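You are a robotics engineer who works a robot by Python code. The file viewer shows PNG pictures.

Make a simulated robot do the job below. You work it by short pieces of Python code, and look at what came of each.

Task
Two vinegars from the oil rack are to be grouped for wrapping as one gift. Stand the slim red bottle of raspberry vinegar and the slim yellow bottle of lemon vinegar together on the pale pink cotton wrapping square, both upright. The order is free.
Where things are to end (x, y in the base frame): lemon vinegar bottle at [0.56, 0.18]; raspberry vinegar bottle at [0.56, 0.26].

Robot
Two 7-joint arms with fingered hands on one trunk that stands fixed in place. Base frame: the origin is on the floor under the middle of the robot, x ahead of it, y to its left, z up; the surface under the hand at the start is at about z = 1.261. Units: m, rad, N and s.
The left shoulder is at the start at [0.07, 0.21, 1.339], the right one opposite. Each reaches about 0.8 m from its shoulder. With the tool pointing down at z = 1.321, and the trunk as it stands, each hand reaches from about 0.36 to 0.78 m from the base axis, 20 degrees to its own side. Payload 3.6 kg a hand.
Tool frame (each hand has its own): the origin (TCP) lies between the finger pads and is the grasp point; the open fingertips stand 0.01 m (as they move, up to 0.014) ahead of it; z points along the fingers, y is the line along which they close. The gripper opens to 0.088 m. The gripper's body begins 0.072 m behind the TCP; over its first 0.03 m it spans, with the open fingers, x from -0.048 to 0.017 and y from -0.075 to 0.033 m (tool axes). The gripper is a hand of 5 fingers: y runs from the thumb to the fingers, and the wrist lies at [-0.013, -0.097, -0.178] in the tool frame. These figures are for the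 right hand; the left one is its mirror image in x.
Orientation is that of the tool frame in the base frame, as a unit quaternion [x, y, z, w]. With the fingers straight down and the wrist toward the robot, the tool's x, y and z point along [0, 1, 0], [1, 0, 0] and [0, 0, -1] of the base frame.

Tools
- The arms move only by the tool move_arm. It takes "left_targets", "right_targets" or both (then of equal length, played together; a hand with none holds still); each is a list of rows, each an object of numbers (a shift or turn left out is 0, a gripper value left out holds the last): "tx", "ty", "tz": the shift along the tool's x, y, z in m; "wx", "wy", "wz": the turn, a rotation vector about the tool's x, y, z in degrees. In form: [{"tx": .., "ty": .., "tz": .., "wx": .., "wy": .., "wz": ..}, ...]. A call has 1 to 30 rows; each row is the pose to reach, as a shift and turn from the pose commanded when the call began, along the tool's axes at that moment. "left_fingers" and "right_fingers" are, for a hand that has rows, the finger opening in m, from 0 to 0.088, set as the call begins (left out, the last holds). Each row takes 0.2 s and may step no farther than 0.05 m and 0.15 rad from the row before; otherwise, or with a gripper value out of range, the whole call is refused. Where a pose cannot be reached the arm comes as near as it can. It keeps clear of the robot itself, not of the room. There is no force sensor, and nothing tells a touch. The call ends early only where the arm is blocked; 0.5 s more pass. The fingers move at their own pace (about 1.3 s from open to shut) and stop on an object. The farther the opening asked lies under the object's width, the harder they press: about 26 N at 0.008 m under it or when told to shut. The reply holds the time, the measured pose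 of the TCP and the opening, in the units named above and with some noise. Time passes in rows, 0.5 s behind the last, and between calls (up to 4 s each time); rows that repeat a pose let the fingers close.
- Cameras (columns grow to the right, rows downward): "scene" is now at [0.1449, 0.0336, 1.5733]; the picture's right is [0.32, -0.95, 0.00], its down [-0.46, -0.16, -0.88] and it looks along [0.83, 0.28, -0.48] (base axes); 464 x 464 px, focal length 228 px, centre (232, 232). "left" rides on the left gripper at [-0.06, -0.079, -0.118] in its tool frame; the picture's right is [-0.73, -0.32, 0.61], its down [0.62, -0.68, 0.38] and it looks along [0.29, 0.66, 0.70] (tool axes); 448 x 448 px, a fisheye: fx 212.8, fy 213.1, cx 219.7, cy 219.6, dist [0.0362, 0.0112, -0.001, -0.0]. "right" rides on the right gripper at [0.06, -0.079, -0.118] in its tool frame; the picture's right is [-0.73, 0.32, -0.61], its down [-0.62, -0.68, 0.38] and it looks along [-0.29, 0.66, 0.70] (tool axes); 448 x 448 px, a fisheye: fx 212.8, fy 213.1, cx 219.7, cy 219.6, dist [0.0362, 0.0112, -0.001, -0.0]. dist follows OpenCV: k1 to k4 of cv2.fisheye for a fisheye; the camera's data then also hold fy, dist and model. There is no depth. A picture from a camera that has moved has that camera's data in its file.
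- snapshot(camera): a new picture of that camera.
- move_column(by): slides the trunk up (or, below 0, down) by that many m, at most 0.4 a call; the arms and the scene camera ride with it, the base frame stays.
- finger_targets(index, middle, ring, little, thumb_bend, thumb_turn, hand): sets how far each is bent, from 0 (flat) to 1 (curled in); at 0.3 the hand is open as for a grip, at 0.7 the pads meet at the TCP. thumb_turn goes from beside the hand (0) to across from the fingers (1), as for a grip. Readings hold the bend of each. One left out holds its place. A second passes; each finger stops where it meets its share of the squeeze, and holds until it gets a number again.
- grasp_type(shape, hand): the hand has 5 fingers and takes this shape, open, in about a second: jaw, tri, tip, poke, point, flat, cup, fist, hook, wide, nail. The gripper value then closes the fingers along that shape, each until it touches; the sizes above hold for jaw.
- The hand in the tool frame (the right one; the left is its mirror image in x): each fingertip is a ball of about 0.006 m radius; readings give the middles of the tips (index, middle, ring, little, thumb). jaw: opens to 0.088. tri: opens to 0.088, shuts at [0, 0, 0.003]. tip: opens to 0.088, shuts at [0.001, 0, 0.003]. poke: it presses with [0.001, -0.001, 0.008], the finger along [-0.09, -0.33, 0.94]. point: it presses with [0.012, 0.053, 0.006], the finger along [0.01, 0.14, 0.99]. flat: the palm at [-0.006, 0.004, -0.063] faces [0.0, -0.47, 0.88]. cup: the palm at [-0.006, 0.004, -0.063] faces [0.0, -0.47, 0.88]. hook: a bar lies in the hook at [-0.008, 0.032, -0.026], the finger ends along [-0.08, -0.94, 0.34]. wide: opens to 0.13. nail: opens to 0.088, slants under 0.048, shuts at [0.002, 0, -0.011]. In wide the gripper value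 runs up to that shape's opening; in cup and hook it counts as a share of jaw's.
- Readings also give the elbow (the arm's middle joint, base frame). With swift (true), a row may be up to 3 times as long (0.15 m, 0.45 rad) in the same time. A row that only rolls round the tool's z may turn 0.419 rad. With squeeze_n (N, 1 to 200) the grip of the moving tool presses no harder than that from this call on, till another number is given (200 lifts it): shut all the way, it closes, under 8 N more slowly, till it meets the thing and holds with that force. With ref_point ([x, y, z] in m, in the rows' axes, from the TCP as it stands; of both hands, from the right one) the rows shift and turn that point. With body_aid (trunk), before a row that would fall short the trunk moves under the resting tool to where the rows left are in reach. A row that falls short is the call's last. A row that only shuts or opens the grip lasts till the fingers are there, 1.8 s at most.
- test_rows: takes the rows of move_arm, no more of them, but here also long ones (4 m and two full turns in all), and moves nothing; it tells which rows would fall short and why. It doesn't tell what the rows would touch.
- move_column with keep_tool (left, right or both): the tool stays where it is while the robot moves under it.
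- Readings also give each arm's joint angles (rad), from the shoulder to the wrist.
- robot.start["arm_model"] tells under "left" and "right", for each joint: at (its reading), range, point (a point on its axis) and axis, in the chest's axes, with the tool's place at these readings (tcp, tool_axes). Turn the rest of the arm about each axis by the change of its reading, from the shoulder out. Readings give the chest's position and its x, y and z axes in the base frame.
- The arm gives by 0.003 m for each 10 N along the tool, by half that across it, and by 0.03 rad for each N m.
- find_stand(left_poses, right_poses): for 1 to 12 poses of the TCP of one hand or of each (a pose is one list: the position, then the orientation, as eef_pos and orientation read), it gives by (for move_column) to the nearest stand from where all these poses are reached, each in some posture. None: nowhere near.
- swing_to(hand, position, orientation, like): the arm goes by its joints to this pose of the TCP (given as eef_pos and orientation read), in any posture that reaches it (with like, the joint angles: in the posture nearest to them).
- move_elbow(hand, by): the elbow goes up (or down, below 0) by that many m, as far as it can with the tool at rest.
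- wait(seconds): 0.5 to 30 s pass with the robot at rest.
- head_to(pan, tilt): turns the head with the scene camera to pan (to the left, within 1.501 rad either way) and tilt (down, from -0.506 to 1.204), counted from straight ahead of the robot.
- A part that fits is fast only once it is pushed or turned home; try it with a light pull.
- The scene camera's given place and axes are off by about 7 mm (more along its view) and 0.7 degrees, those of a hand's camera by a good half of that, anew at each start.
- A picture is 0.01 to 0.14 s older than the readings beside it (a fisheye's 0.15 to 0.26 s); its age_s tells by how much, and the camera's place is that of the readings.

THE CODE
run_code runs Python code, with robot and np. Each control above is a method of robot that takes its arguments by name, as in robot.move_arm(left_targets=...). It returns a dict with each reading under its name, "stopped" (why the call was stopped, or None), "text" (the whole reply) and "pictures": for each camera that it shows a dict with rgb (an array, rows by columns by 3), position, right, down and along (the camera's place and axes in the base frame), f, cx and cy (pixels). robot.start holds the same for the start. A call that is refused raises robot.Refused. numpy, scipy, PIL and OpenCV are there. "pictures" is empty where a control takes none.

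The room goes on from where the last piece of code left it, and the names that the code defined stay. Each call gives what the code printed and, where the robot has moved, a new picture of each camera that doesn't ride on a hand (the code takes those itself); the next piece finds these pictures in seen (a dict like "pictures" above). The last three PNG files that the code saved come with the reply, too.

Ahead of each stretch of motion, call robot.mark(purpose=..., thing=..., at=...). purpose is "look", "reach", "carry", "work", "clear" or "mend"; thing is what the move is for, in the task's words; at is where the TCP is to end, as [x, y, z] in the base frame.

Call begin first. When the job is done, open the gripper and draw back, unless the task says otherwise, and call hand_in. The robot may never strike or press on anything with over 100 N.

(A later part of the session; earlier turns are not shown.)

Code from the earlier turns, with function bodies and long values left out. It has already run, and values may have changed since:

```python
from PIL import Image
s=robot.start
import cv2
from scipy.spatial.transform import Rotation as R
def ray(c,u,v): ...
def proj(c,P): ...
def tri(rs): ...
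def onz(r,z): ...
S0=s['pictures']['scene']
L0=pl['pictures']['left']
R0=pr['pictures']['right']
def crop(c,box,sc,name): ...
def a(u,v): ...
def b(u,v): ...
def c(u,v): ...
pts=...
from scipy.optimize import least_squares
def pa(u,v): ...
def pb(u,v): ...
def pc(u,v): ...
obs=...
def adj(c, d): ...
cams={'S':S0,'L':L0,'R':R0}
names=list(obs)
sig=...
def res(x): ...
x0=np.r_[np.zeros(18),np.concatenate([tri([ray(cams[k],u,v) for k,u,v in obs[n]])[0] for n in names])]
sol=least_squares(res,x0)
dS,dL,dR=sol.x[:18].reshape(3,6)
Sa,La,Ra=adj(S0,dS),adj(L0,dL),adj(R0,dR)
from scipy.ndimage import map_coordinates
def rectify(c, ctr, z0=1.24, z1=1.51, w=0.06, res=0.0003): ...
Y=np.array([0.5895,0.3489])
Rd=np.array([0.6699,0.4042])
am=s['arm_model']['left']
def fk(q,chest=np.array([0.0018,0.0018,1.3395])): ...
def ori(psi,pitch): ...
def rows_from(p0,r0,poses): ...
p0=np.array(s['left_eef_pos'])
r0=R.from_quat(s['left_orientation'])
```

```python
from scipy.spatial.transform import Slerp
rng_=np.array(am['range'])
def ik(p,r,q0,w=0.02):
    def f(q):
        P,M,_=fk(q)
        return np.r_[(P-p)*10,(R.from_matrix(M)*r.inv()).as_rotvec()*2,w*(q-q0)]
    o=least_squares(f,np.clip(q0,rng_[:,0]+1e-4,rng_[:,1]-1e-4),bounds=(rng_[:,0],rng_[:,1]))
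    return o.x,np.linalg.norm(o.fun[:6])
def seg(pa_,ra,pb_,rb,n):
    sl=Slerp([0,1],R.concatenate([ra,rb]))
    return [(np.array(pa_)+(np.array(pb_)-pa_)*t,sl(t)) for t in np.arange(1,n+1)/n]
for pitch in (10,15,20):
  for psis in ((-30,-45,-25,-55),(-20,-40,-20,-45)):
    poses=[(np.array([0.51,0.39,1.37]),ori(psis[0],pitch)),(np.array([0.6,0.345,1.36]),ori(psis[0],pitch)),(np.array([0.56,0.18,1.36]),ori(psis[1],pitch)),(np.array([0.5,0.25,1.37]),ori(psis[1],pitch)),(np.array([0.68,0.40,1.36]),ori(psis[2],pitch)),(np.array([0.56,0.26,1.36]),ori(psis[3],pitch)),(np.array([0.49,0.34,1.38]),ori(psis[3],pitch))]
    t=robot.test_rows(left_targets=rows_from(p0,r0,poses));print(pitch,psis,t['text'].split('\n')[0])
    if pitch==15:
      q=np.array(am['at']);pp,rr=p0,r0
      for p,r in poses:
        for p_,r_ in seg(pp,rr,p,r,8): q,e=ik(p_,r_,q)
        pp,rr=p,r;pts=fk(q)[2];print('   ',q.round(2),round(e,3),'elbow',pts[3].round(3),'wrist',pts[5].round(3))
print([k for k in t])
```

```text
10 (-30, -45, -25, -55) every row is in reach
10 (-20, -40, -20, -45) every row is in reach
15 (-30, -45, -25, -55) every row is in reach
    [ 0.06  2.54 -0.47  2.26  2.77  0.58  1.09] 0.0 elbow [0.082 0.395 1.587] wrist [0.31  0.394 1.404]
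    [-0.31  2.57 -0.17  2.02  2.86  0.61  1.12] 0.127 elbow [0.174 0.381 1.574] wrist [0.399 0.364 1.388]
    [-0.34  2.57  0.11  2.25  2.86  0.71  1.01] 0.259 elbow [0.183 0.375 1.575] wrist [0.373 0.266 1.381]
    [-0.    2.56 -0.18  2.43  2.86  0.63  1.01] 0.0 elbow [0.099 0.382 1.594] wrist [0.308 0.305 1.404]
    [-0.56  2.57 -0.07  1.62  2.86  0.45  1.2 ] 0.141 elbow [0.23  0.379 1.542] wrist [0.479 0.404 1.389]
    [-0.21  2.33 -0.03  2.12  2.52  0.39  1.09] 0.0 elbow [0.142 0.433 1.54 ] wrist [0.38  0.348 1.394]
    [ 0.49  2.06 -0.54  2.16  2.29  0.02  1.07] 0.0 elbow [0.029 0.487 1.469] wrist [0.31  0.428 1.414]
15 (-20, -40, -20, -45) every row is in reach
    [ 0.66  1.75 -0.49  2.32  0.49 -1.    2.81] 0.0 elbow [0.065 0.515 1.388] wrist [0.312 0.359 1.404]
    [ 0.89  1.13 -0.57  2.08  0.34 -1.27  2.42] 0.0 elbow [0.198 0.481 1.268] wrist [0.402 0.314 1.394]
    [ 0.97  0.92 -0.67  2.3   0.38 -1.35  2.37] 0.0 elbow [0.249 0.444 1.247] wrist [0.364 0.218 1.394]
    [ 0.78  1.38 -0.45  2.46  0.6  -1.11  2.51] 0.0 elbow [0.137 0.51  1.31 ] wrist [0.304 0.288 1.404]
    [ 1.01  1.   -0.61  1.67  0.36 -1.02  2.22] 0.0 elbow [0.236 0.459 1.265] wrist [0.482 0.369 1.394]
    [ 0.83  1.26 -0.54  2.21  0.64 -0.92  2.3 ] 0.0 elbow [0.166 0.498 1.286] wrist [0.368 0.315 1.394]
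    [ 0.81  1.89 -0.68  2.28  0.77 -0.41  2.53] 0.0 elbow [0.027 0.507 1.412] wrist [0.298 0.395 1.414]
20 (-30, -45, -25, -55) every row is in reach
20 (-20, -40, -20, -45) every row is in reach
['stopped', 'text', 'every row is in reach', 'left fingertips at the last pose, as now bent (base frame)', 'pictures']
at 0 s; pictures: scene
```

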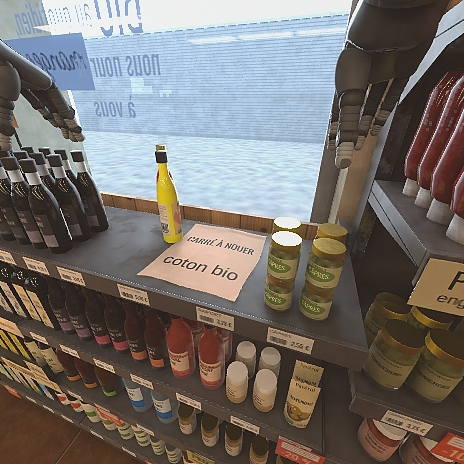

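```python
def ik_el(p,r,q0,ez):
    def f(q):
        P,M,pts=fk(q)
        return np.r_[(P-p)*10,(R.from_matrix(M)*r.inv()).as_rotvec()*2,(pts[3][2]-ez)]
    o=least_squares(f,q0,bounds=(rng_[:,0],rng_[:,1]));return o.x,np.linalg.norm(o.fun[:6])
PIT=12
rY=ori(-33,PIT);Y=np.array([0.590,0.3475]);Rd=np.array([0.670,0.4055])
gY=np.r_[Y,1.261+0.10]
preY=gY-0.10*rY.apply([0,0,1])+[0,0,0.005];print(preY)
qs=np.array(am['at'])
for ez in (1.36,1.42,1.47):
    q,e=ik_el(preY,rY,np.array([0.66,1.75,-0.49,2.32,0.8,-0.8,2.5]),ez);print(ez,q.round(2),round(e,4),fk(q)[2][3].round(3))
    for t in np.linspace(0,1,9):
        P,M,pts=fk(qs+(q-qs)*t);print('    ',P.round(3),'z',M[:,2].round(2),'x',M[:,0].round(2),'wrist',pts[5].round(3))
for nm,p,r in (('Ypick',gY,rY),('Yplace',[0.56,0.18,1.363],ori(-50,PIT)),('Rpick',np.r_[Rd,1.361],ori(-22,PIT)),('Rplace',[0.56,0.26,1.363],ori(-50,PIT))):
    for ez in (1.30,1.36,1.42):
        q,e=ik_el(np.array(p),r,np.array([0.66,1.75,-0.49,2.32,0.8,-0.8,2.5]),ez);print(nm,ez,q.round(2),round(e,4),fk(q)[2][3].round(3),fk(q)[2][5].round(3))
```

```text
[0.50796564 0.40077374 1.38679117]
1.36 [ 1.36  1.77 -1.13  2.21  0.71 -0.63  2.48] 0.0 [0.037 0.516 1.36 ]
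     [0.373 0.376 1.534] z [ 0.  0. -1.] x [-0.  1.  0.] wrist [0.276 0.388 1.711]
     [0.38  0.433 1.51 ] z [ 0.11 -0.07 -0.99] x [-0.32  0.94 -0.11] wrist [0.265 0.427 1.676]
     [0.39  0.48  1.483] z [ 0.26 -0.12 -0.96] x [-0.53  0.81 -0.24] wrist [0.259 0.457 1.636]
     [0.403 0.513 1.455] z [ 0.41 -0.15 -0.9 ] x [-0.64  0.66 -0.4 ] wrist [0.259 0.477 1.593]
     [0.421 0.528 1.429] z [ 0.56 -0.17 -0.81] x [-0.65  0.53 -0.55] wrist [0.264 0.485 1.549]
     [0.445 0.524 1.408] z [ 0.69 -0.21 -0.69] x [-0.58  0.41 -0.7 ] wrist [0.273 0.482 1.507]
     [0.47  0.501 1.394] z [ 0.79 -0.29 -0.55] x [-0.46  0.32 -0.83] wrist [0.285 0.468 1.469]
     [0.493 0.459 1.387] z [ 0.84 -0.39 -0.38] x [-0.32  0.22 -0.92] wrist [0.297 0.445 1.437]
     [0.508 0.401 1.387] z [ 0.82 -0.53 -0.21] x [-0.17  0.11 -0.98] wrist [0.307 0.416 1.411]
1.42 [ 0.74  1.91 -0.65  2.21  0.52 -0.5   2.82] 0.0 [0.029 0.505 1.42 ]
     [0.373 0.376 1.534] z [ 0.  0. -1.] x [-0.  1.  0.] wrist [0.276 0.388 1.711]
     [0.396 0.422 1.509] z [ 0.11 -0.05 -0.99] x [-0.32  0.94 -0.08] wrist [0.282 0.41  1.676]
     [0.418 0.461 1.487] z [ 0.26 -0.07 -0.96] x [-0.54  0.82 -0.2 ] wrist [0.288 0.428 1.639]
     [0.438 0.49  1.467] z [ 0.42 -0.07 -0.9 ] x [-0.64  0.68 -0.35] wrist [0.293 0.44  1.6  ]
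     [0.458 0.504 1.45 ] z [ 0.58 -0.08 -0.81] x [-0.64  0.56 -0.52] wrist [0.298 0.447 1.56 ]
     [0.478 0.502 1.434] z [ 0.72 -0.13 -0.68] x [-0.56  0.47 -0.69] wrist [0.303 0.447 1.521]
     [0.494 0.483 1.419] z [ 0.82 -0.23 -0.53] x [-0.43  0.38 -0.82] wrist [0.306 0.442 1.482]
     [0.505 0.449 1.403] z [ 0.85 -0.37 -0.37] x [-0.28  0.26 -0.92] wrist [0.307 0.431 1.445]
     [0.508 0.401 1.387] z [ 0.82 -0.53 -0.21] x [-0.17  0.11 -0.98] wrist [0.307 0.416 1.411]
1.47 [ 0.6   1.99 -0.57  2.21  0.41 -0.45  3.  ] 0.0061 [0.028 0.497 1.446]
     [0.373 0.376 1.534] z [ 0.  0. -1.] x [-0.  1.  0.] wrist [0.276 0.388 1.711]
     [0.4   0.421 1.51 ] z [ 0.11 -0.04 -0.99] x [-0.34  0.94 -0.07] wrist [0.286 0.406 1.677]
     [0.425 0.46  1.489] z [ 0.27 -0.04 -0.96] x [-0.56  0.8  -0.19] wrist [0.295 0.42  1.64 ]
     [0.447 0.488 1.473] z [ 0.44 -0.03 -0.9 ] x [-0.66  0.66 -0.35] wrist [0.302 0.43  1.601]
     [0.468 0.503 1.459] z [ 0.61 -0.04 -0.79] x [-0.64  0.56 -0.52] wrist [0.307 0.436 1.562]
     [0.487 0.5   1.444] z [ 0.75 -0.09 -0.66] x [-0.55  0.47 -0.69] wrist [0.31  0.438 1.523]
     [0.501 0.481 1.429] z [ 0.84 -0.2  -0.51] x [-0.4   0.39 -0.83] wrist [0.311 0.435 1.484]
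     [0.509 0.446 1.41 ] z [ 0.86 -0.36 -0.35] x [-0.27  0.27 -0.92] wrist [0.311 0.427 1.447]
     [0.508 0.401 1.387] z [ 0.82 -0.53 -0.21] x [-0.18  0.11 -0.98] wrist [0.307 0.416 1.412]
Ypick 1.3 [ 0.82  1.34 -0.57  2.07  0.51 -0.85  2.44] 0.0 [0.149 0.506 1.3  ] [0.389 0.362 1.386]
Ypick 1.36 [ 1.96  1.43 -1.84  2.07  0.44 -0.75  2.71] 0.0 [0.138 0.51  1.36 ] [0.389 0.362 1.386]
Ypick 1.42 [ 2.6   1.34 -2.57  2.07  0.36 -0.69  2.92] 0.0027 [0.135 0.505 1.401] [0.389 0.362 1.386]
Yplace 1.3 [ 1.18  1.15 -0.94  2.26  0.49 -0.96  2.51] 0.0 [0.212 0.481 1.3  ] [0.372 0.253 1.388]
Yplace 1.36 [ 1.72  1.22 -1.56  2.26  0.43 -0.86  2.76] 0.0 [0.201 0.489 1.36 ] [0.372 0.253 1.388]
Yplace 1.42 [ 2.21  1.17 -2.12  2.26  0.34 -0.79  3.  ] 0.0016 [0.193 0.483 1.413] [0.372 0.253 1.388]
Rpick 1.3 [ 1.16  1.16 -0.9   1.7   0.39 -0.88  2.44] 0.0 [0.209 0.483 1.3  ] [0.47  0.382 1.386]
Rpick 1.36 [ 1.73  1.23 -1.64  1.7   0.39 -0.79  2.73] 0.0 [0.199 0.49  1.36 ] [0.47  0.382 1.386]
Rpick 1.42 [ 2.22  1.15 -2.27  1.7   0.36 -0.71  3.  ] 0.0016 [0.196 0.482 1.413] [0.47  0.382 1.386]
Rplace 1.3 [ 0.85  1.33 -0.6   2.18  0.69 -0.72  2.3 ] 0.0 [0.152 0.505 1.3  ] [0.372 0.333 1.388]
Rplace 1.36 [ 1.92  1.42 -1.78  2.18  0.56 -0.59  2.6 ] 0.0 [0.141 0.51  1.36 ] [0.372 0.333 1.388]
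Rplace 1.42 [ 2.62  1.32 -2.57  2.18  0.39 -0.51  2.89] 0.002 [0.136 0.504 1.407] [0.372 0.333 1.388]
at 0 s; pictures: none, as the robot has not moved
```

```python
def smooth_path(keys,dp=0.035,dr=0.12,ease=True):
    # flowing path through key poses, resampled to row-size steps
    from scipy.interpolate import PchipInterpolator,CubicSpline
    from scipy.spatial.transform import RotationSpline
    P=np.array([k[0] for k in keys],float);Rs=R.concatenate([k[1] for k in keys])
    d=[max(np.linalg.norm(P[i+1]-P[i])/dp,(Rs[i].inv()*Rs[i+1]).magnitude()/dr,1e-3) for i in range(len(P)-1)]
    u=np.r_[0,np.cumsum(d)]
    fp=PchipInterpolator(u,P);rv=(Rs[0].inv()*Rs).as_rotvec();fr=PchipInterpolator(u,rv)
    uu=np.linspace(0,u[-1],400);pp=fp(uu);rr=Rs[0]*R.from_rotvec(fr(uu))
    ds=np.maximum(np.linalg.norm(np.diff(pp,axis=0),axis=1)/dp,(rr[:-1].inv()*rr[1:]).magnitude()/dr);S=np.r_[0,np.cumsum(ds)]
    if ease:
        n=int(np.ceil(S[-1]+1.2));w=np.ones(n);w[0]=0.55;w[-1]=0.35
        if n>3: w[-2]=0.8
    else:
        n=int(np.ceil(S[-1]));w=np.ones(n)
    t=np.interp(np.cumsum(w)/w.sum()*S[-1],S,uu)
    return [(fp(x),Rs[0]*R.from_rotvec(fr(x))) for x in t]
probe=[(gY,rY),(np.array([0.56,0.18,1.363]),ori(-45,0)),(np.array([0.56,0.18,1.363]),ori(-45,-15))]
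cands={'direct':[(p0,r0),(preY,rY)],
 'via-10':[(p0,r0),(np.array([0.47,0.385,1.43]),ori(-15,35)),(preY,rY)],
 'via-25':[(p0,r0),(np.array([0.47,0.385,1.43]),ori(-25,35)),(preY,rY)],
 'pre-20':[(p0,r0),(gY-0.10*ori(-20,PIT).apply([0,0,1]),ori(-20,PIT))],
 'pre-10':[(p0,r0),(gY-0.10*ori(-10,PIT).apply([0,0,1]),ori(-10,PIT))]}
for k,v in cands.items():
    path=smooth_path(v);t=robot.test_rows(left_targets=rows_from(p0,r0,path+probe));print(k,len(path),t['text'].split('\n')[0])
    q=qs.copy();tr=[]
    for p,r in path: q,e=ik(p,r,q);tr.append(q[4:].round(1).tolist())
    print('    own',tr[::2],q.round(2))
```

```text
direct 15 left hand would fall short: row 17 (row 17: joint 2, 5 at its end (1 is at the shoulder); short by 0.098 m and 0.175 rad; another posture of the arm reaches the last pose; with body_aid the robot looks for a place from which the rows are in reach)
    own [[2.3, -1.4, 0.2], [2.2, -1.2, 0.4], [2.2, -1.0, 0.7], [2.1, -0.8, 0.9], [2.0, -0.5, 1.1], [2.0, -0.0, 1.4], [2.4, 0.4, 1.4], [2.5, 0.6, 1.3]] [ 0.08  2.55 -0.53  2.21  2.51  0.56  1.34]
via-10 20 every row is in reach
    own [[2.3, -1.4, 0.3], [2.2, -1.3, 0.5], [2.1, -1.2, 0.8], [2.1, -1.0, 1.1], [1.9, -1.0, 1.5], [1.8, -1.0, 1.9], [1.6, -0.9, 2.3], [1.2, -0.8, 2.6], [0.9, -0.7, 2.8], [0.5, -0.5, 2.9]] [ 0.69  1.94 -0.62  2.21  0.48 -0.48  2.88]
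via-25 18 every row is in reach
    own [[2.3, -1.4, 0.3], [2.2, -1.3, 0.5], [2.2, -1.2, 0.8], [2.1, -1.0, 1.1], [2.0, -0.9, 1.4], [1.9, -0.7, 1.8], [1.5, -0.5, 2.2], [1.0, -0.6, 2.6], [0.6, -0.5, 2.8]] [ 0.73  1.92 -0.65  2.21  0.52 -0.5   2.83]
pre-20 16 every row is in reach
    own [[2.3, -1.4, 0.3], [2.2, -1.2, 0.5], [2.1, -1.0, 0.7], [2.0, -0.7, 1.0], [1.8, -0.4, 1.4], [1.2, -0.5, 2.1], [0.8, -0.8, 2.5], [0.5, -1.0, 2.8]] [ 0.77  1.76 -0.58  2.38  0.46 -1.02  2.86]
pre-10 17 left hand would fall short: row 19, 20 (row 19: joint 1, 7 at its end (1 is at the shoulder); short by 0.077 m and 0.157 rad; another posture of the arm reaches the last pose; with body_aid the robot looks for a place from which the rows are in reach)
    own [[2.3, -1.4, 0.3], [2.2, -1.2, 0.5], [2.1, -1.0, 0.8], [2.0, -0.7, 1.1], [1.7, -0.5, 1.6], [1.1, -0.7, 2.2], [0.8, -0.9, 2.6], [0.6, -1.2, 2.9], [0.4, -1.4, 3.0]] [-0.02  1.76  0.23  2.45  0.44 -1.38  3.  ]
at 0 s; pictures: scene
```

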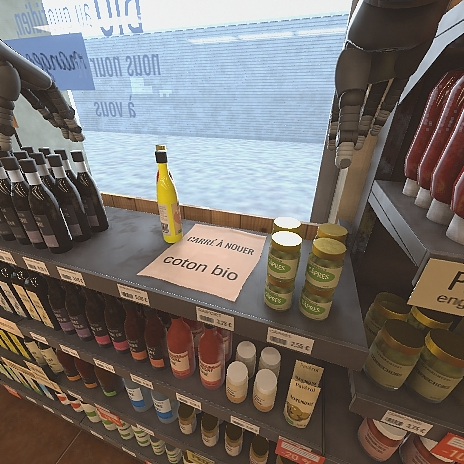

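```python
rY=ori(-31,PIT)
preY=gY-0.085*rY.apply([0,0,1])+[0,0,0.002]
path=smooth_path([(p0,r0),(np.array([0.465,0.385,1.435]),ori(-21,37)),(preY,rY)],dp=0.035,dr=0.125)
t=robot.test_rows(left_targets=rows_from(p0,r0,path+probe));print(len(path),t['text'].split('\n')[0])
cmd=[p0,r0]
def go(path,**kw):
    global last
    o=robot.move_arm(left_targets=rows_from(cmd[0],cmd[1],path),**kw)
    cmd[0],cmd[1]=np.array(path[-1][0]),path[-1][1];last=o
    print('stopped',o['stopped']);
    print('\n'.join(l for l in o['text'].split('\n') if not l.startswith('right')))
    print('err',(np.array(o['left_eef_pos'])-cmd[0]).round(4),np.degrees((R.from_quat(o['left_orientation'])*cmd[1].inv()).as_rotvec()).round(2))
    return o
def snap(nm='left'):
    o=robot.snapshot(camera=nm);return o['pictures'][nm]
if 'every row' in t['text']:
    robot.mark(purpose='reach',thing='lemon vinegar bottle',at=[float(x) for x in preY])
    go(path,left_fingers=0.082)
    L1=snap();Image.fromarray(L1['rgb']).resize((1120,1120),Image.LANCZOS).save('left1.png')
```

```text
18 every row is in reach
stopped None
t: 4.2
left_eef_pos: [0.5174, 0.392, 1.3778]
left_orientation: [0.206, 0.749, -0.17, 0.606]
left_width: 0.081
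left_shape: jaw
left_bend: [0.33, 0.33, 0.33, 0.34, 0.33, 0.97]
left_fingertips: [[-0.0046, 0.0459, 0.0026], [0.0087, 0.0482, 0.0029], [0.0236, 0.0467, 0.0002], [0.0366, 0.0466, -0.016], [0.0, -0.0484, 0.0026]]
left_joint angles: [0.74, 1.831, -0.623, 2.234, 0.501, -0.627, 2.805]
left_elbow: [0.044, 0.5107, 1.4011]
left joints allow a turn about the tool's z of: [0.698, -2.443]
trunk travel left (down, up): [-0.875, 0.065]
chest position: [0.002, 0.0021, 1.3398]
chest axes: [[1.0, -0.0001, -0.0015], [0.0, 1.0, -0.0015], [0.0015, 0.0015, 1.0]]
head pan, tilt: [0.33, 0.503]
err [-0.0013  0.0017 -0.0029] [-0.26  0.12  0.01]
at 4 s; pictures: scene, left1.png
```

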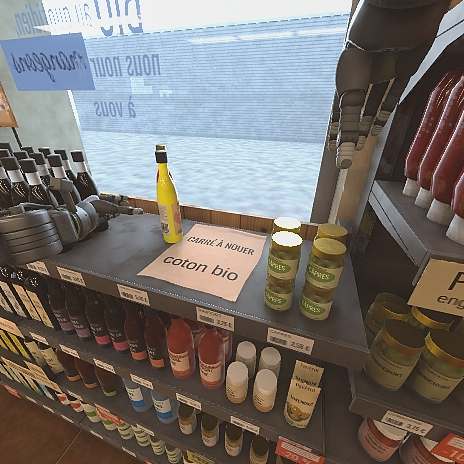

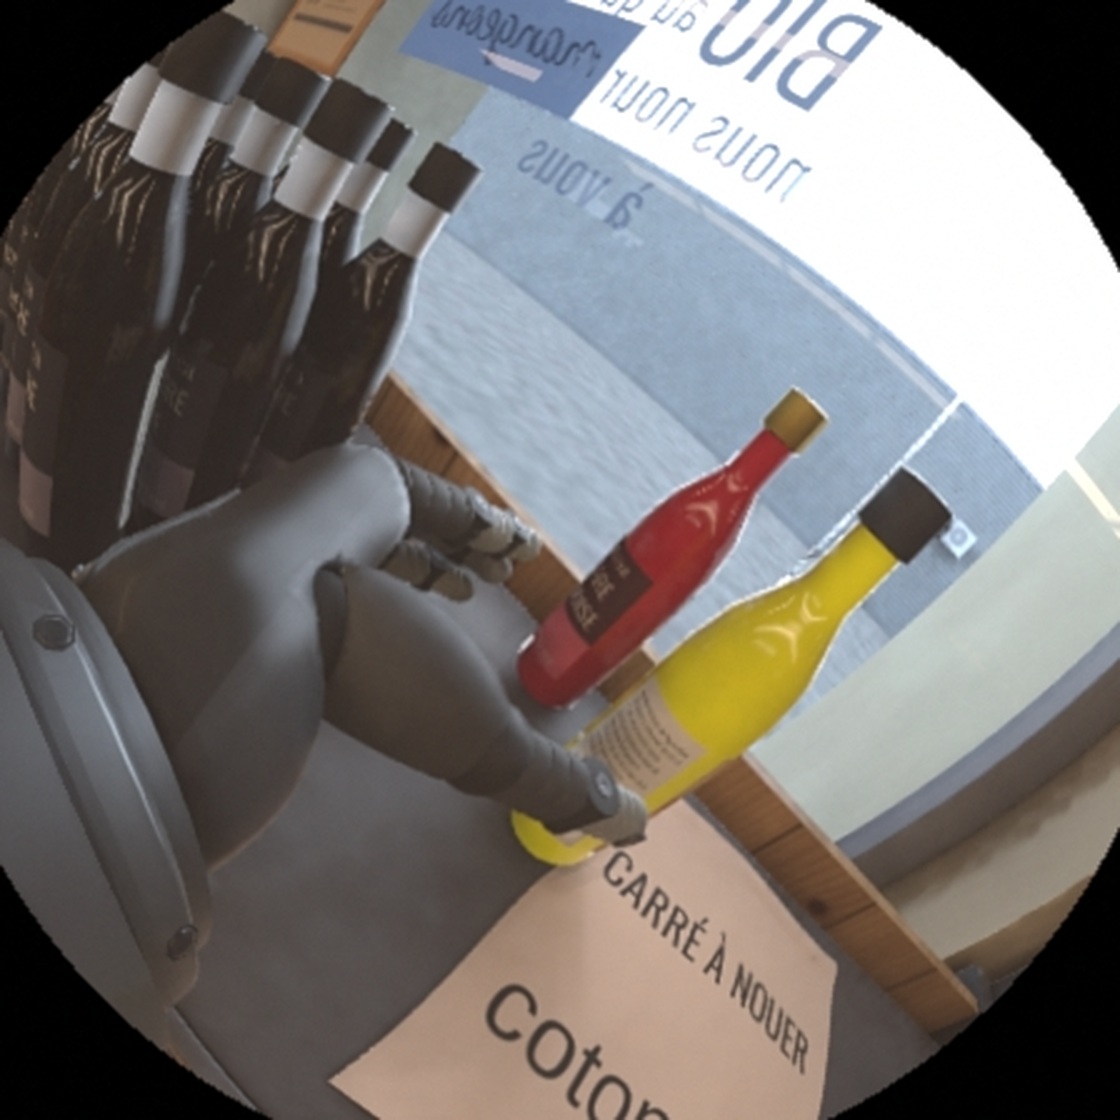

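```python
def pd(u,v): return ('M',u/2.5-.5,v/2.5-.5)
L1a=adj(L1,dL)
Image.fromarray(np.hstack([rectify(L1a,Y),rectify(L1a,Rd),rectify(L1,Y),rectify(L1,Rd)])).save('a.png')
for n,(u,v) in {'cl1':(328,1081),'cl3':(838,962),'knot':(820,908)}.items():
    j=names.index(n);print(n,(proj(L1a,sol.x[18+3*j:21+3*j])[0]+.5)*2.5,(u,v))
for (us,vs),(ul,vl) in zip([(212/8,130+238/8),(428/8,130+200/8),(610/8,130+168/8)],[(232,22),(360,93),(458,157)]):
    print('dark cap',tri([ray(Sa,us,vs),ray(L1a,ul/2.5-.5,vl/2.5-.5)]))
```

```text
cl1 [ 331.76029803 1067.46002086] (328, 1081)
cl3 [841.20382756 955.39919553] (838, 962)
knot [825.0127696  898.33569865] (820, 908)
dark cap (array([0.4557394 , 0.58258642, 1.47450282]), [0.0021, 0.0021])
dark cap (array([0.5191549 , 0.59293611, 1.47390878]), [0.0019, 0.0019])
dark cap (array([0.58552692, 0.59854182, 1.47318541]), [0.0009, 0.0009])
at 4 s; pictures: a.png
```

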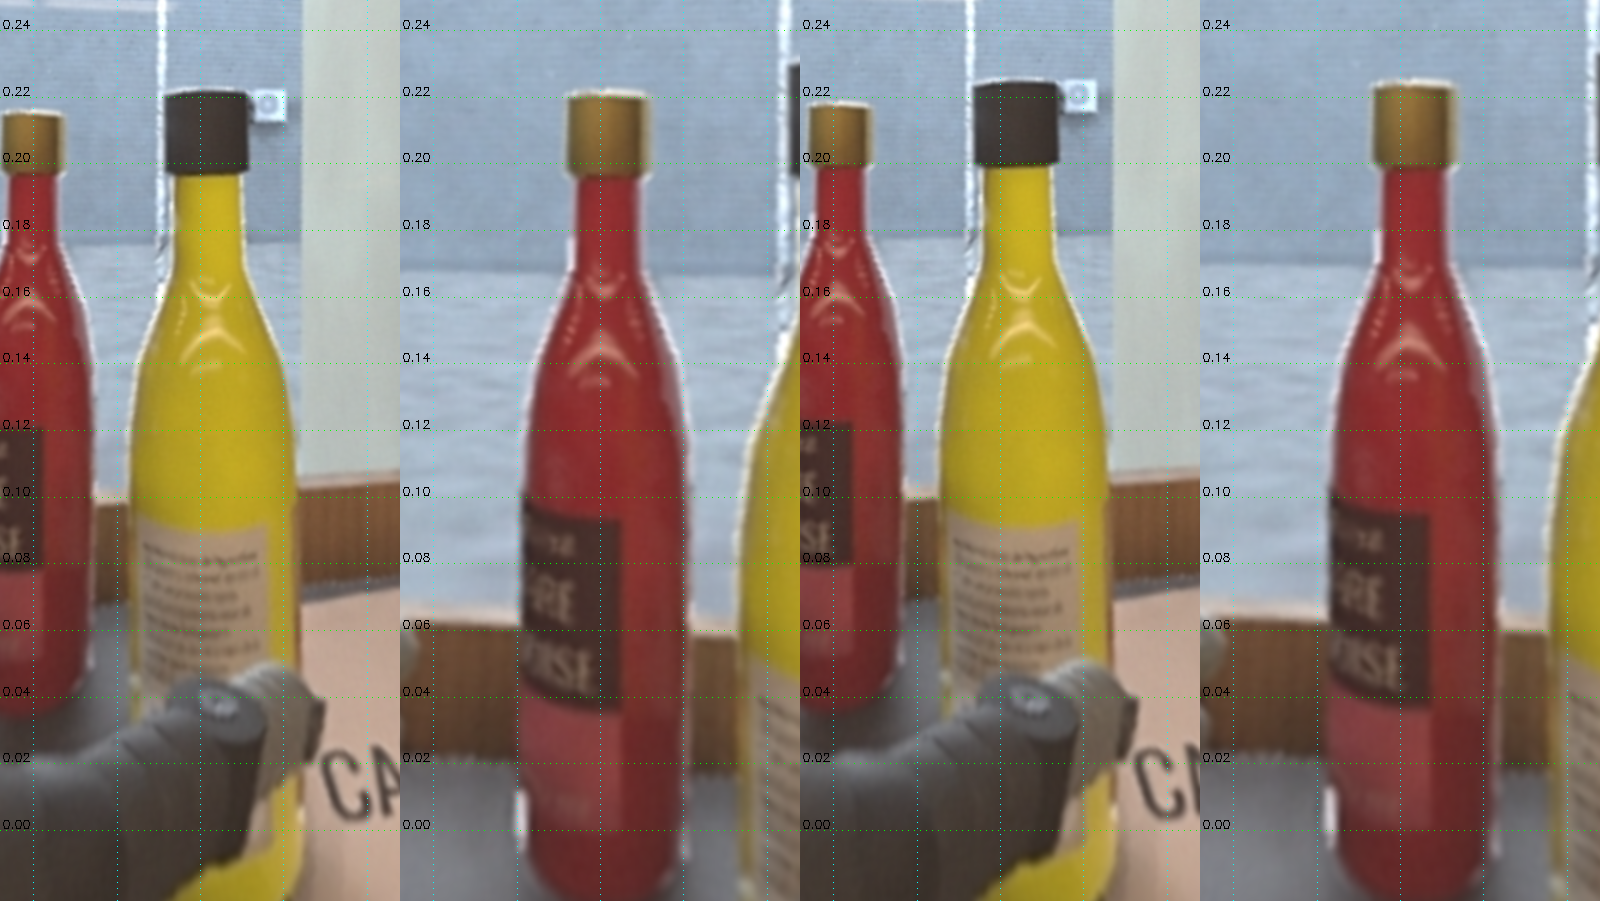

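```python
def axis_pt(c,ctr,px,py):
    # point picked in a rectified picture -> source pixel
    d=np.r_[ctr[:2]-c['position'][:2],0];d/=np.linalg.norm(d);e=np.array([d[1],-d[0],0])
    P=np.r_[ctr[:2],1.51-py*0.0003]+(px*0.0003-0.06)*e
    return tuple(proj(c,P)[0])
obs2={k:list(v) for k,v in obs.items()}
obs2['ycap'].append(('M',)+axis_pt(L1a,Y,207,93))
obs2['rcap'].append(('M',)+axis_pt(L1a,Rd,208,93))
obs2['cl1'].append(pd(328,1081));obs2['cl3'].append(pd(838,962));obs2['knot'].append(pd(820,908))
cams['M']=L1
def res2(x):
    r=[];cc={}
    for i,k in enumerate('SLR'):
        d=x[6*i:6*i+6];cc[k]=adj(cams[k],d);r+=list(d/sig[k])
    d=x[-12:-6];cc['M']=adj(cams['M'],x[6:12]+d);r+=list(d/np.array([.001]*3+[.002]*3))
    d=x[-6:];cc['L']=adj(cams['L'],x[6:12]+d);r+=list(d/np.array([.001]*3+[.002]*3))
    for j,n in enumerate(names):
        P=x[18+3*j:21+3*j]
        for k,u,v in obs2[n]: r+=list((proj(cc[k],P)[0]-[u,v])/0.6)
        if n[:2]=='cl': r.append((P[2]-1.262)/0.003)
    return np.array(r)
sol2=least_squares(res2,np.r_[sol.x,np.zeros(12)],loss='soft_l1');print(sol2.cost,sol2.x[:18].reshape(3,6).round(4),sol2.x[-12:].round(4))
for j,n in enumerate(names): print(n,sol2.x[18+3*j:21+3*j].round(4))
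dS,dL,dR=sol2.x[:18].reshape(3,6)
Y=sol2.x[18:20].copy();Rd=sol2.x[21:23].copy()
Sa,La,Ra,L1a=adj(S0,dS),adj(L0,dL+sol2.x[-6:]),adj(R0,dR),adj(L1,dL+sol2.x[-12:-6])
Image.fromarray(np.hstack([rectify(Sa,Y,z0=1.22),rectify(Ra,Y,z0=1.22),rectify(L1a,Y,z0=1.22),rectify(L1a,Rd,z0=1.22)])).save('a.png')
im=cv2.resize(L1['rgb'],(1344,1344),interpolation=cv2.INTER_CUBIC)
tp=np.array(last['left_eef_pos'])+R.from_quat(last['left_orientation']).apply(last['left_fingertips'])
for u,v in proj(L1a,tp): cv2.circle(im,(int((u+.5)*3),int((v+.5)*3)),3,(255,0,0),-1)
for C in (Y,Rd):
    th=np.linspace(0,2*np.pi,40)
    for u,v in proj(L1a,np.c_[C[0]+.025*np.cos(th),C[1]+.025*np.sin(th),0*th+1.261]): cv2.circle(im,(int((u+.5)*3),int((v+.5)*3)),1,(0,255,0),-1)
Image.fromarray(im[500:1150,400:1050]).resize((1300,1300)).save('b.png')
```

```text
13.13790516792333 [[ 0.0066  0.005  -0.0055  0.0036  0.0026 -0.0081]
 [ 0.0016 -0.003   0.0058 -0.0023 -0.0006  0.0045]
 [-0.0014  0.0006 -0.001  -0.0057 -0.001  -0.0059]] [ 0.0001 -0.0003  0.0001  0.0002  0.0002 -0.0001  0.0001 -0.      0.0002
 -0.0005 -0.0003  0.0006]
ycap [0.5896 0.3459 1.4844]
rcap [0.6707 0.4021 1.4844]
cl1 [0.4323 0.3341 1.2618]
cl2 [0.4275 0.1146 1.2631]
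cl3 [0.6848 0.1087 1.2633]
cl4 [0.69   0.3283 1.2611]
knot [0.7321 0.1273 1.2565]
jar_fr [0.5127 0.0487 1.3944]
jar_nr [0.4555 0.0422 1.3943]
jar_3 [ 0.5145 -0.0267  1.3927]
jar_4 [ 0.4545 -0.0188  1.3941]
at 4 s; pictures: a.png, b.png
```

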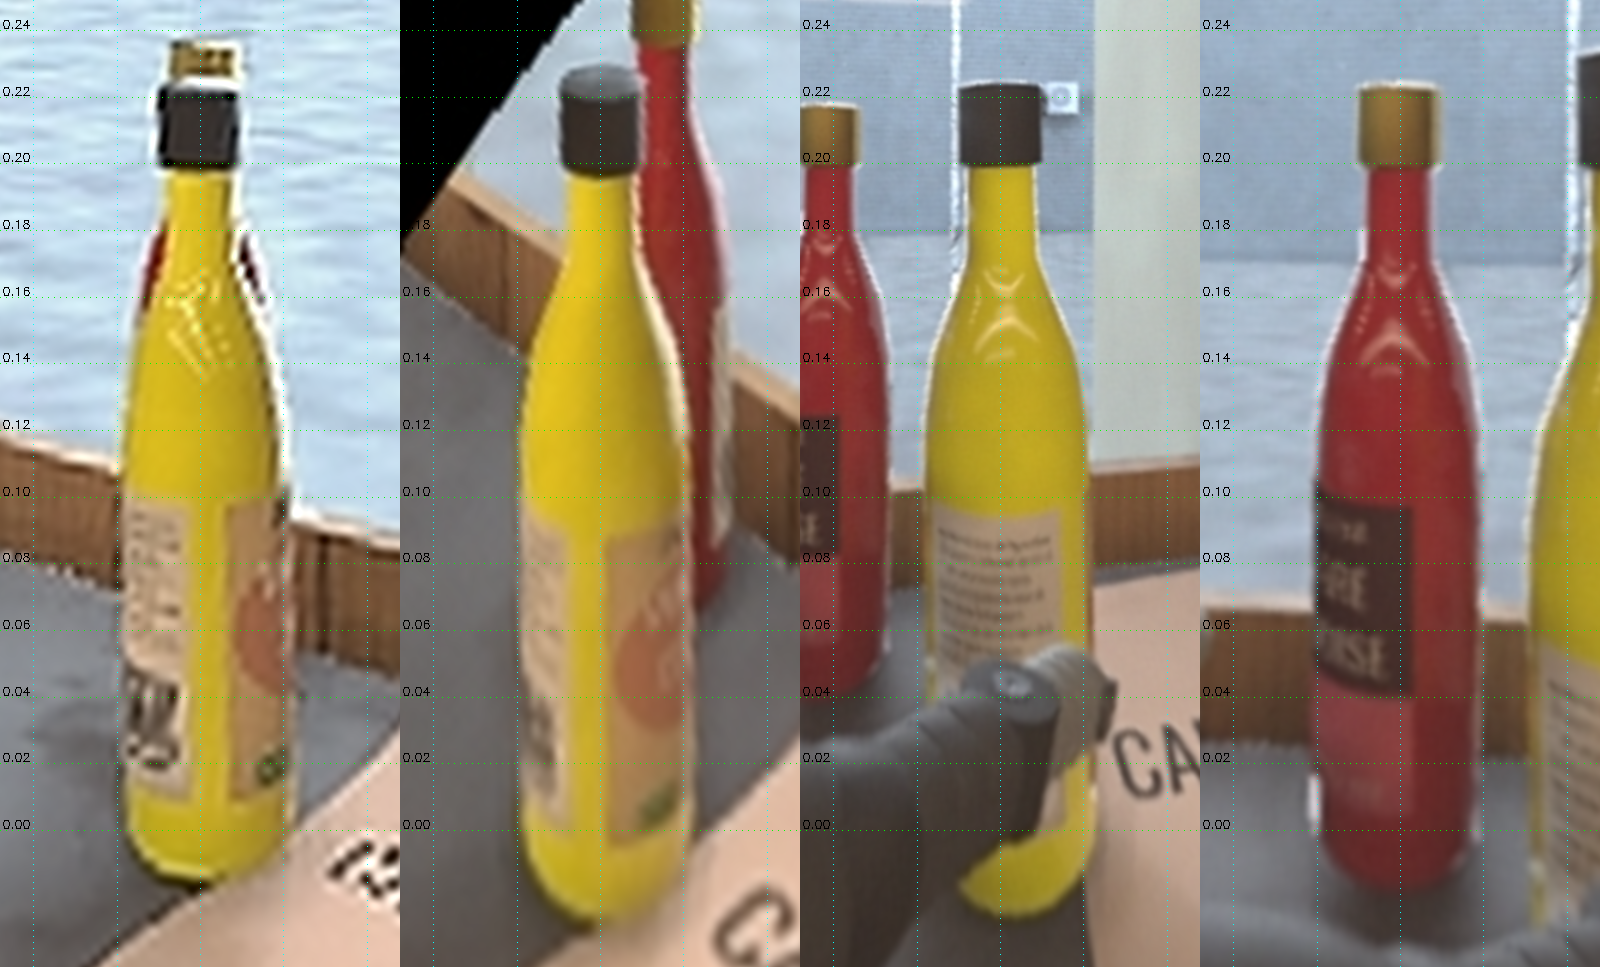

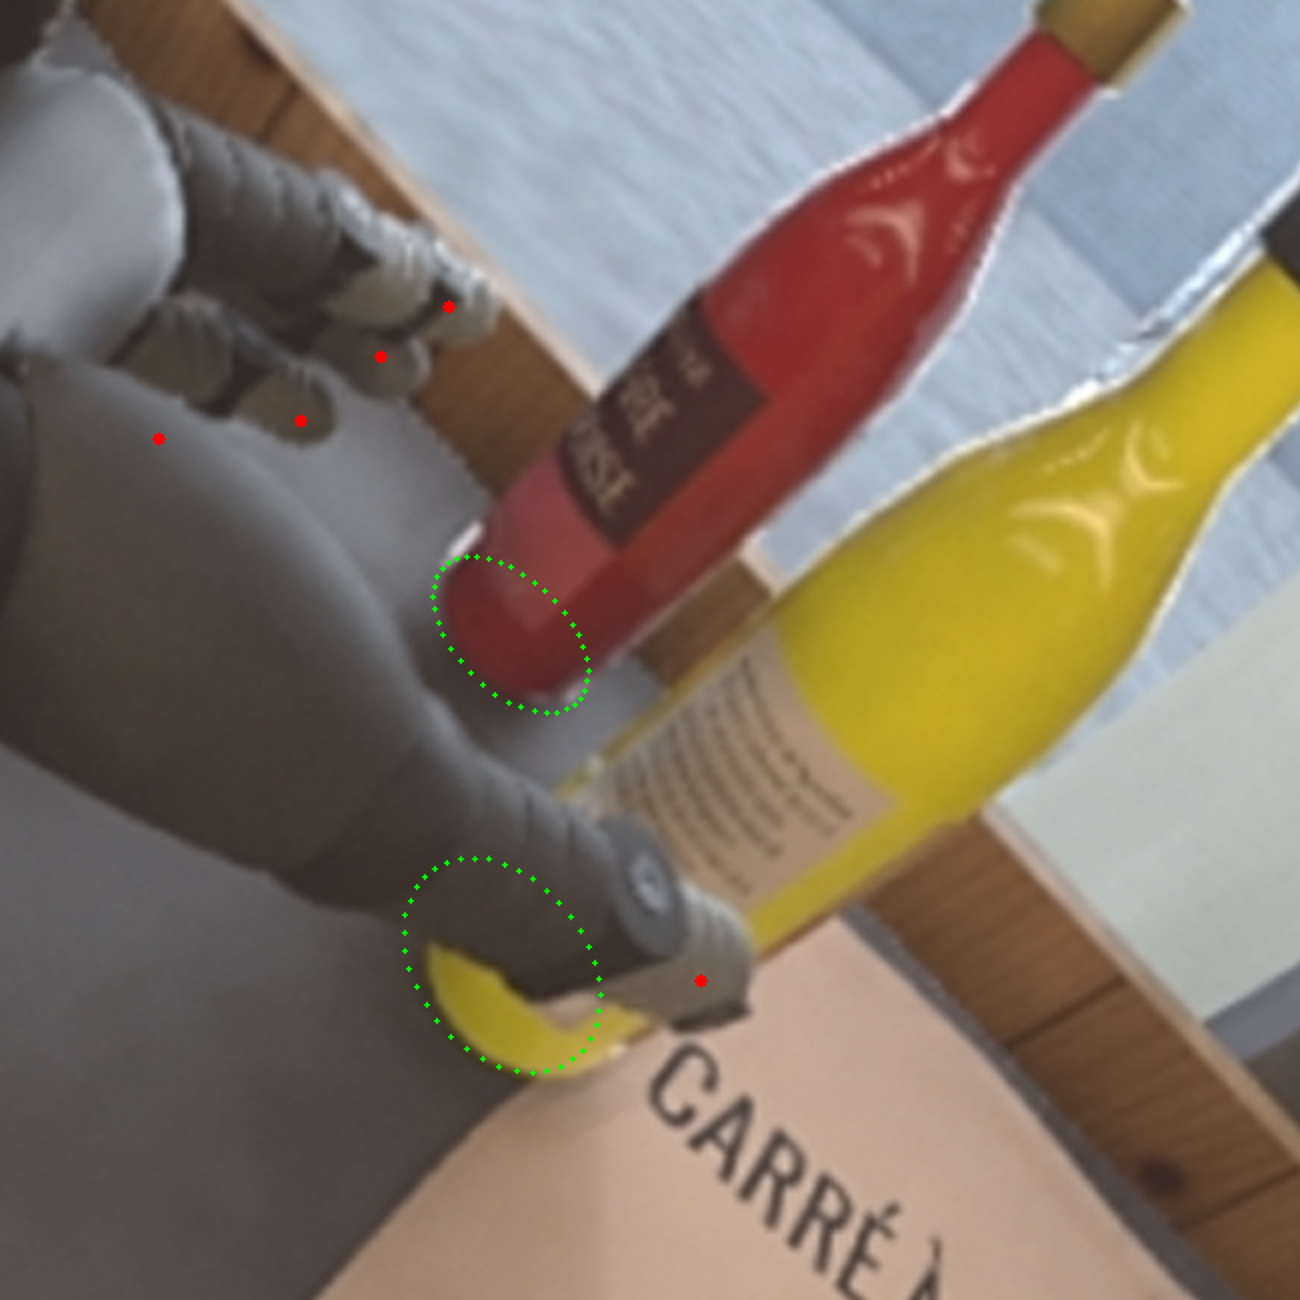

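```python
Yb=np.array([0.590,0.3443]);Rb=np.array([0.670,0.403])
cmd[0]=np.array(last['left_eef_pos'])
def hz(psi): return np.array([np.cos(np.radians(psi)),np.sin(np.radians(psi)),0])
DEP=0.008
gY=np.r_[Yb,1.261+0.10]+DEP*hz(-31)
robot.mark(purpose='reach',thing='lemon vinegar bottle',at=[float(x) for x in gY])
go(smooth_path([(cmd[0],cmd[1]),(gY,rY)],dp=0.022))
L2=snap()
go([(gY,rY)],left_fingers=0.03)
L3=snap()
Image.fromarray(np.hstack([cv2.resize(x['rgb'],(800,800),interpolation=cv2.INTER_CUBIC) for x in (L2,L3)])).save('a.png')
S3=snap('scene')
Image.fromarray(np.hstack([rectify(Sa,Yb),rectify(adj(S3,dS),Yb),rectify(adj(L2,dL),Yb),rectify(adj(L3,dL),Yb)])).save('b.png')
```

```text
stopped None
t: 6.5
left_eef_pos: [0.596, 0.3369, 1.364]
left_orientation: [0.205, 0.751, -0.169, 0.605]
left_width: 0.081
left_shape: jaw
left_bend: [0.33, 0.33, 0.33, 0.34, 0.33, 0.97]
left_fingertips: [[-0.0046, 0.0459, 0.0026], [0.0087, 0.0482, 0.0029], [0.0236, 0.0467, 0.0002], [0.0366, 0.0466, -0.016], [0.0, -0.0484, 0.0026]]
left_joint angles: [0.801, 1.234, -0.494, 2.08, 0.475, -0.986, 2.386]
left_elbow: [0.1716, 0.4951, 1.2789]
left joints allow a turn about the tool's z of: [6.283, -1.396]
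trunk travel left (down, up): [-0.875, 0.065]
chest position: [0.0039, 0.0026, 1.3403]
chest axes: [[1.0, -0.0001, -0.0022], [0.0001, 1.0, -0.0013], [0.0022, 0.0013, 1.0]]
head pan, tilt: [0.33, 0.503]
err [-0.0009 -0.0033  0.003 ] [-0.18  0.34  0.2 ]
stopped None
t: 7.9
left_eef_pos: [0.5968, 0.3378, 1.3662]
left_orientation: [0.206, 0.75, -0.168, 0.605]
left_width: 0.0342
left_shape: jaw
left_bend: [0.57, 0.55, 0.52, 0.53, 0.53, 1.0]
left_fingertips: [[-0.0056, 0.0205, 0.0039], [0.0089, 0.0223, 0.0031], [0.0234, 0.0257, 0.0005], [0.0356, 0.0275, -0.0096], [-0.0008, -0.0228, 0.0019]]
left_joint angles: [0.801, 1.236, -0.494, 2.08, 0.475, -0.986, 2.384]
left_elbow: [0.1714, 0.4952, 1.2803]
left joints allow a turn about the tool's z of: [6.283, -1.396]
trunk travel left (down, up): [-0.875, 0.065]
chest position: [0.0036, 0.0024, 1.3403]
chest axes: [[1.0, 0.0, -0.0019], [0.0, 1.0, -0.0011], [0.0019, 0.0011, 1.0]]
head pan, tilt: [0.33, 0.503]
err [-0.0001 -0.0024  0.0052] [-0.05  0.23  0.16]
at 8 s; pictures: scene, a.png, b.png
```

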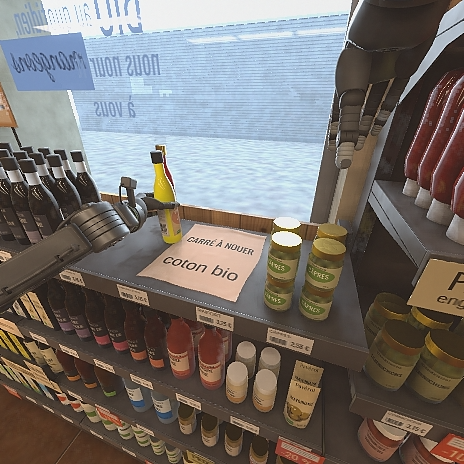

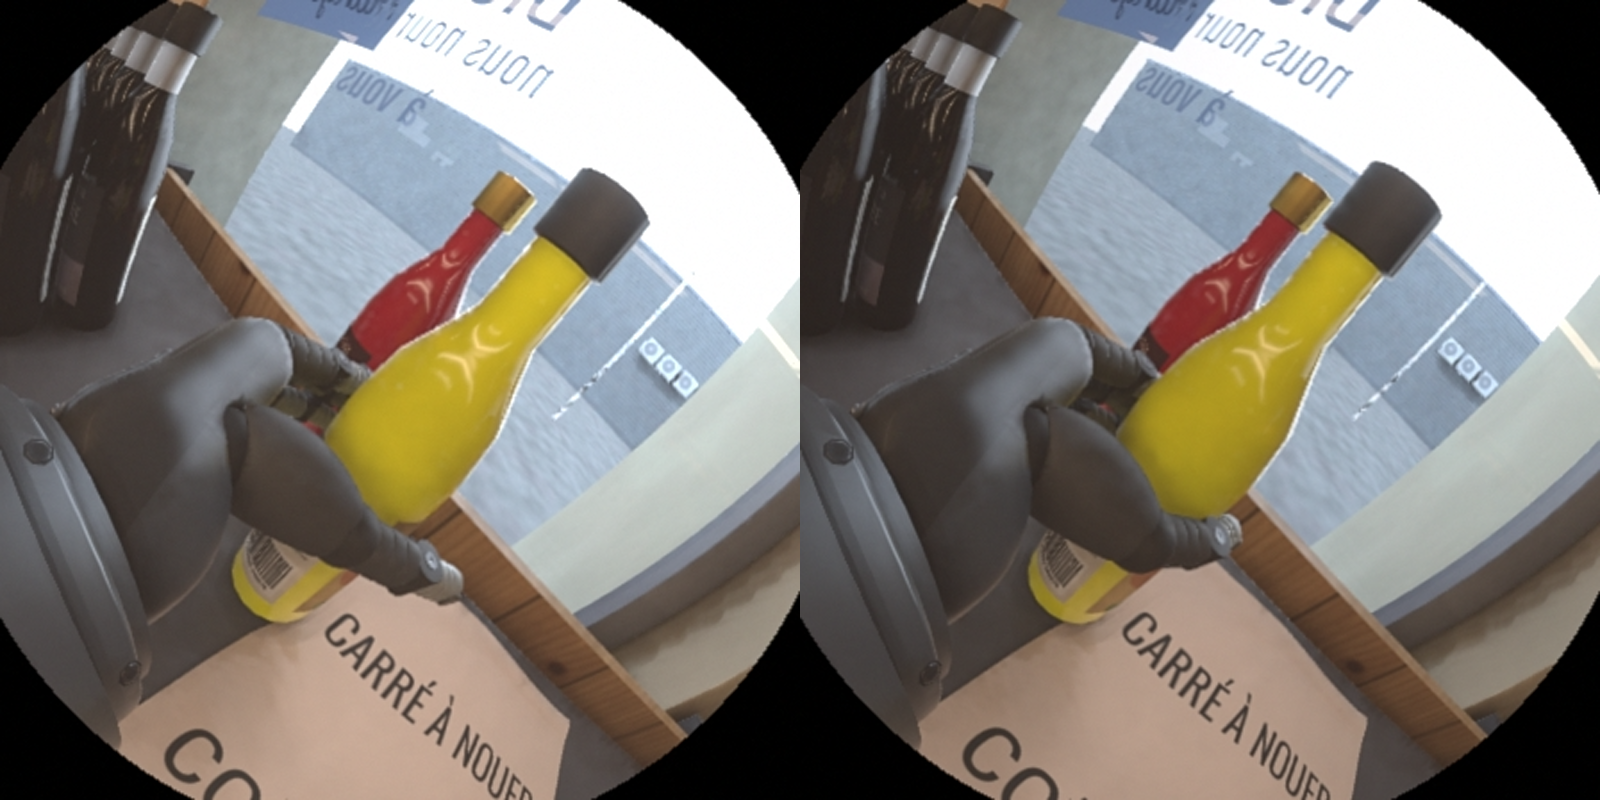

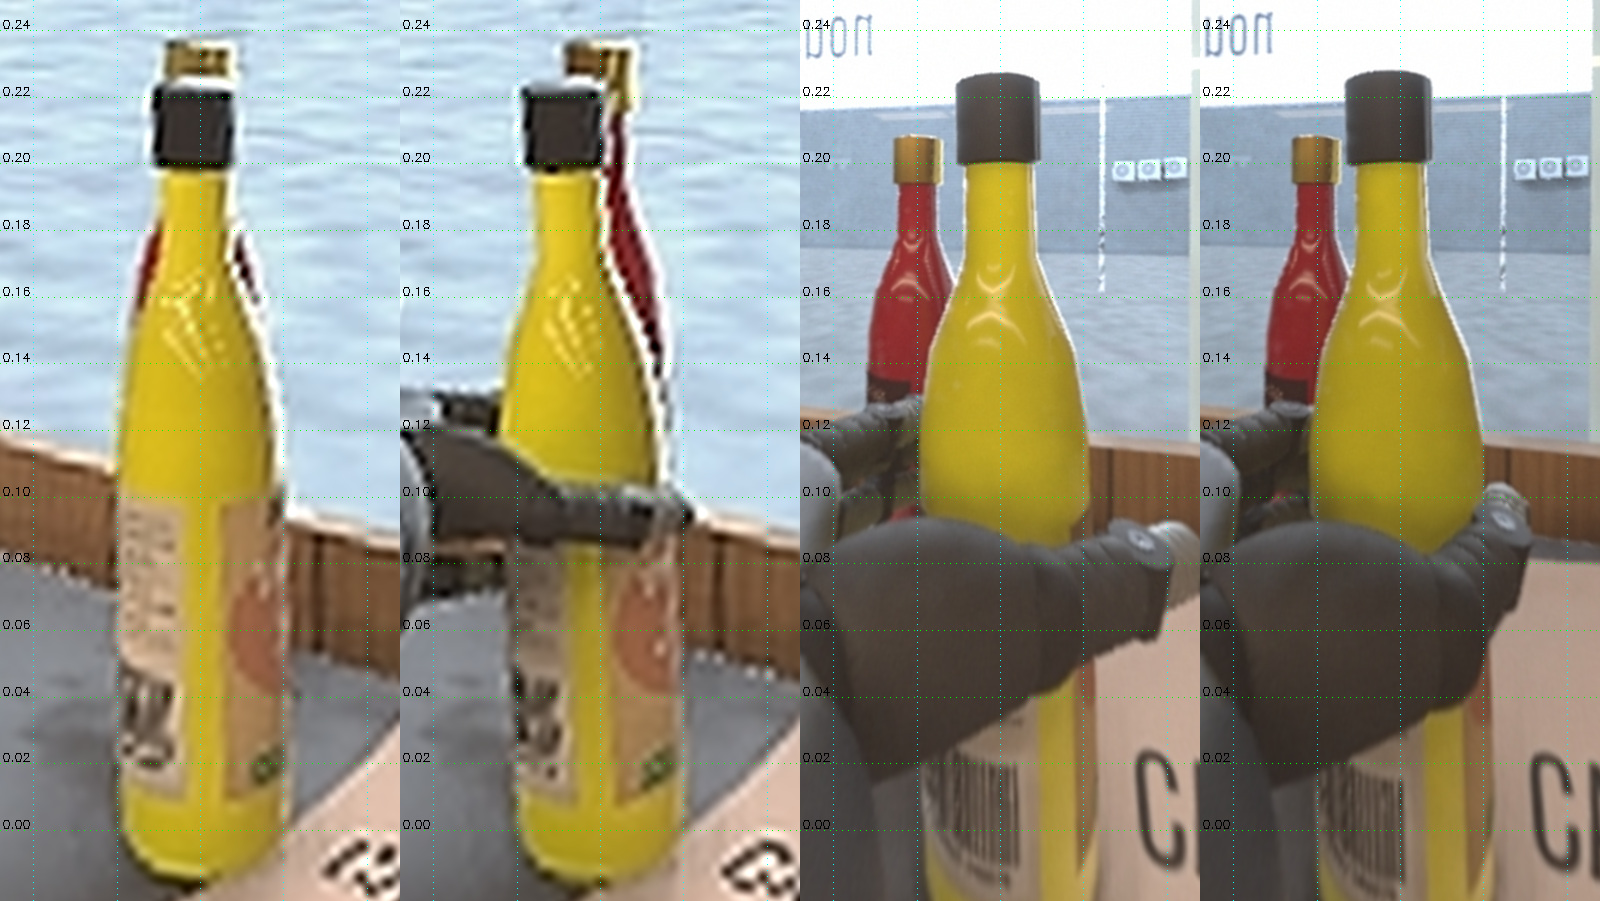

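```python
o=robot.snapshot(camera='left');L4=o['pictures']['left'];print({k:v for k,v in o.items() if k.startswith('left') or k=='t'})
S4=snap('scene');R4=snap('right')
Image.fromarray(np.hstack([rectify(adj(S4,dS),Yb),rectify(adj(R4,dR),Yb),rectify(adj(L3,dL),Yb),rectify(adj(L4,dL),Yb)])).save('b.png')
Image.fromarray(L4['rgb']).resize((1120,1120),Image.LANCZOS).save('a.png')
```

```text
{}
at 8 s; pictures: b.png, a.png
```

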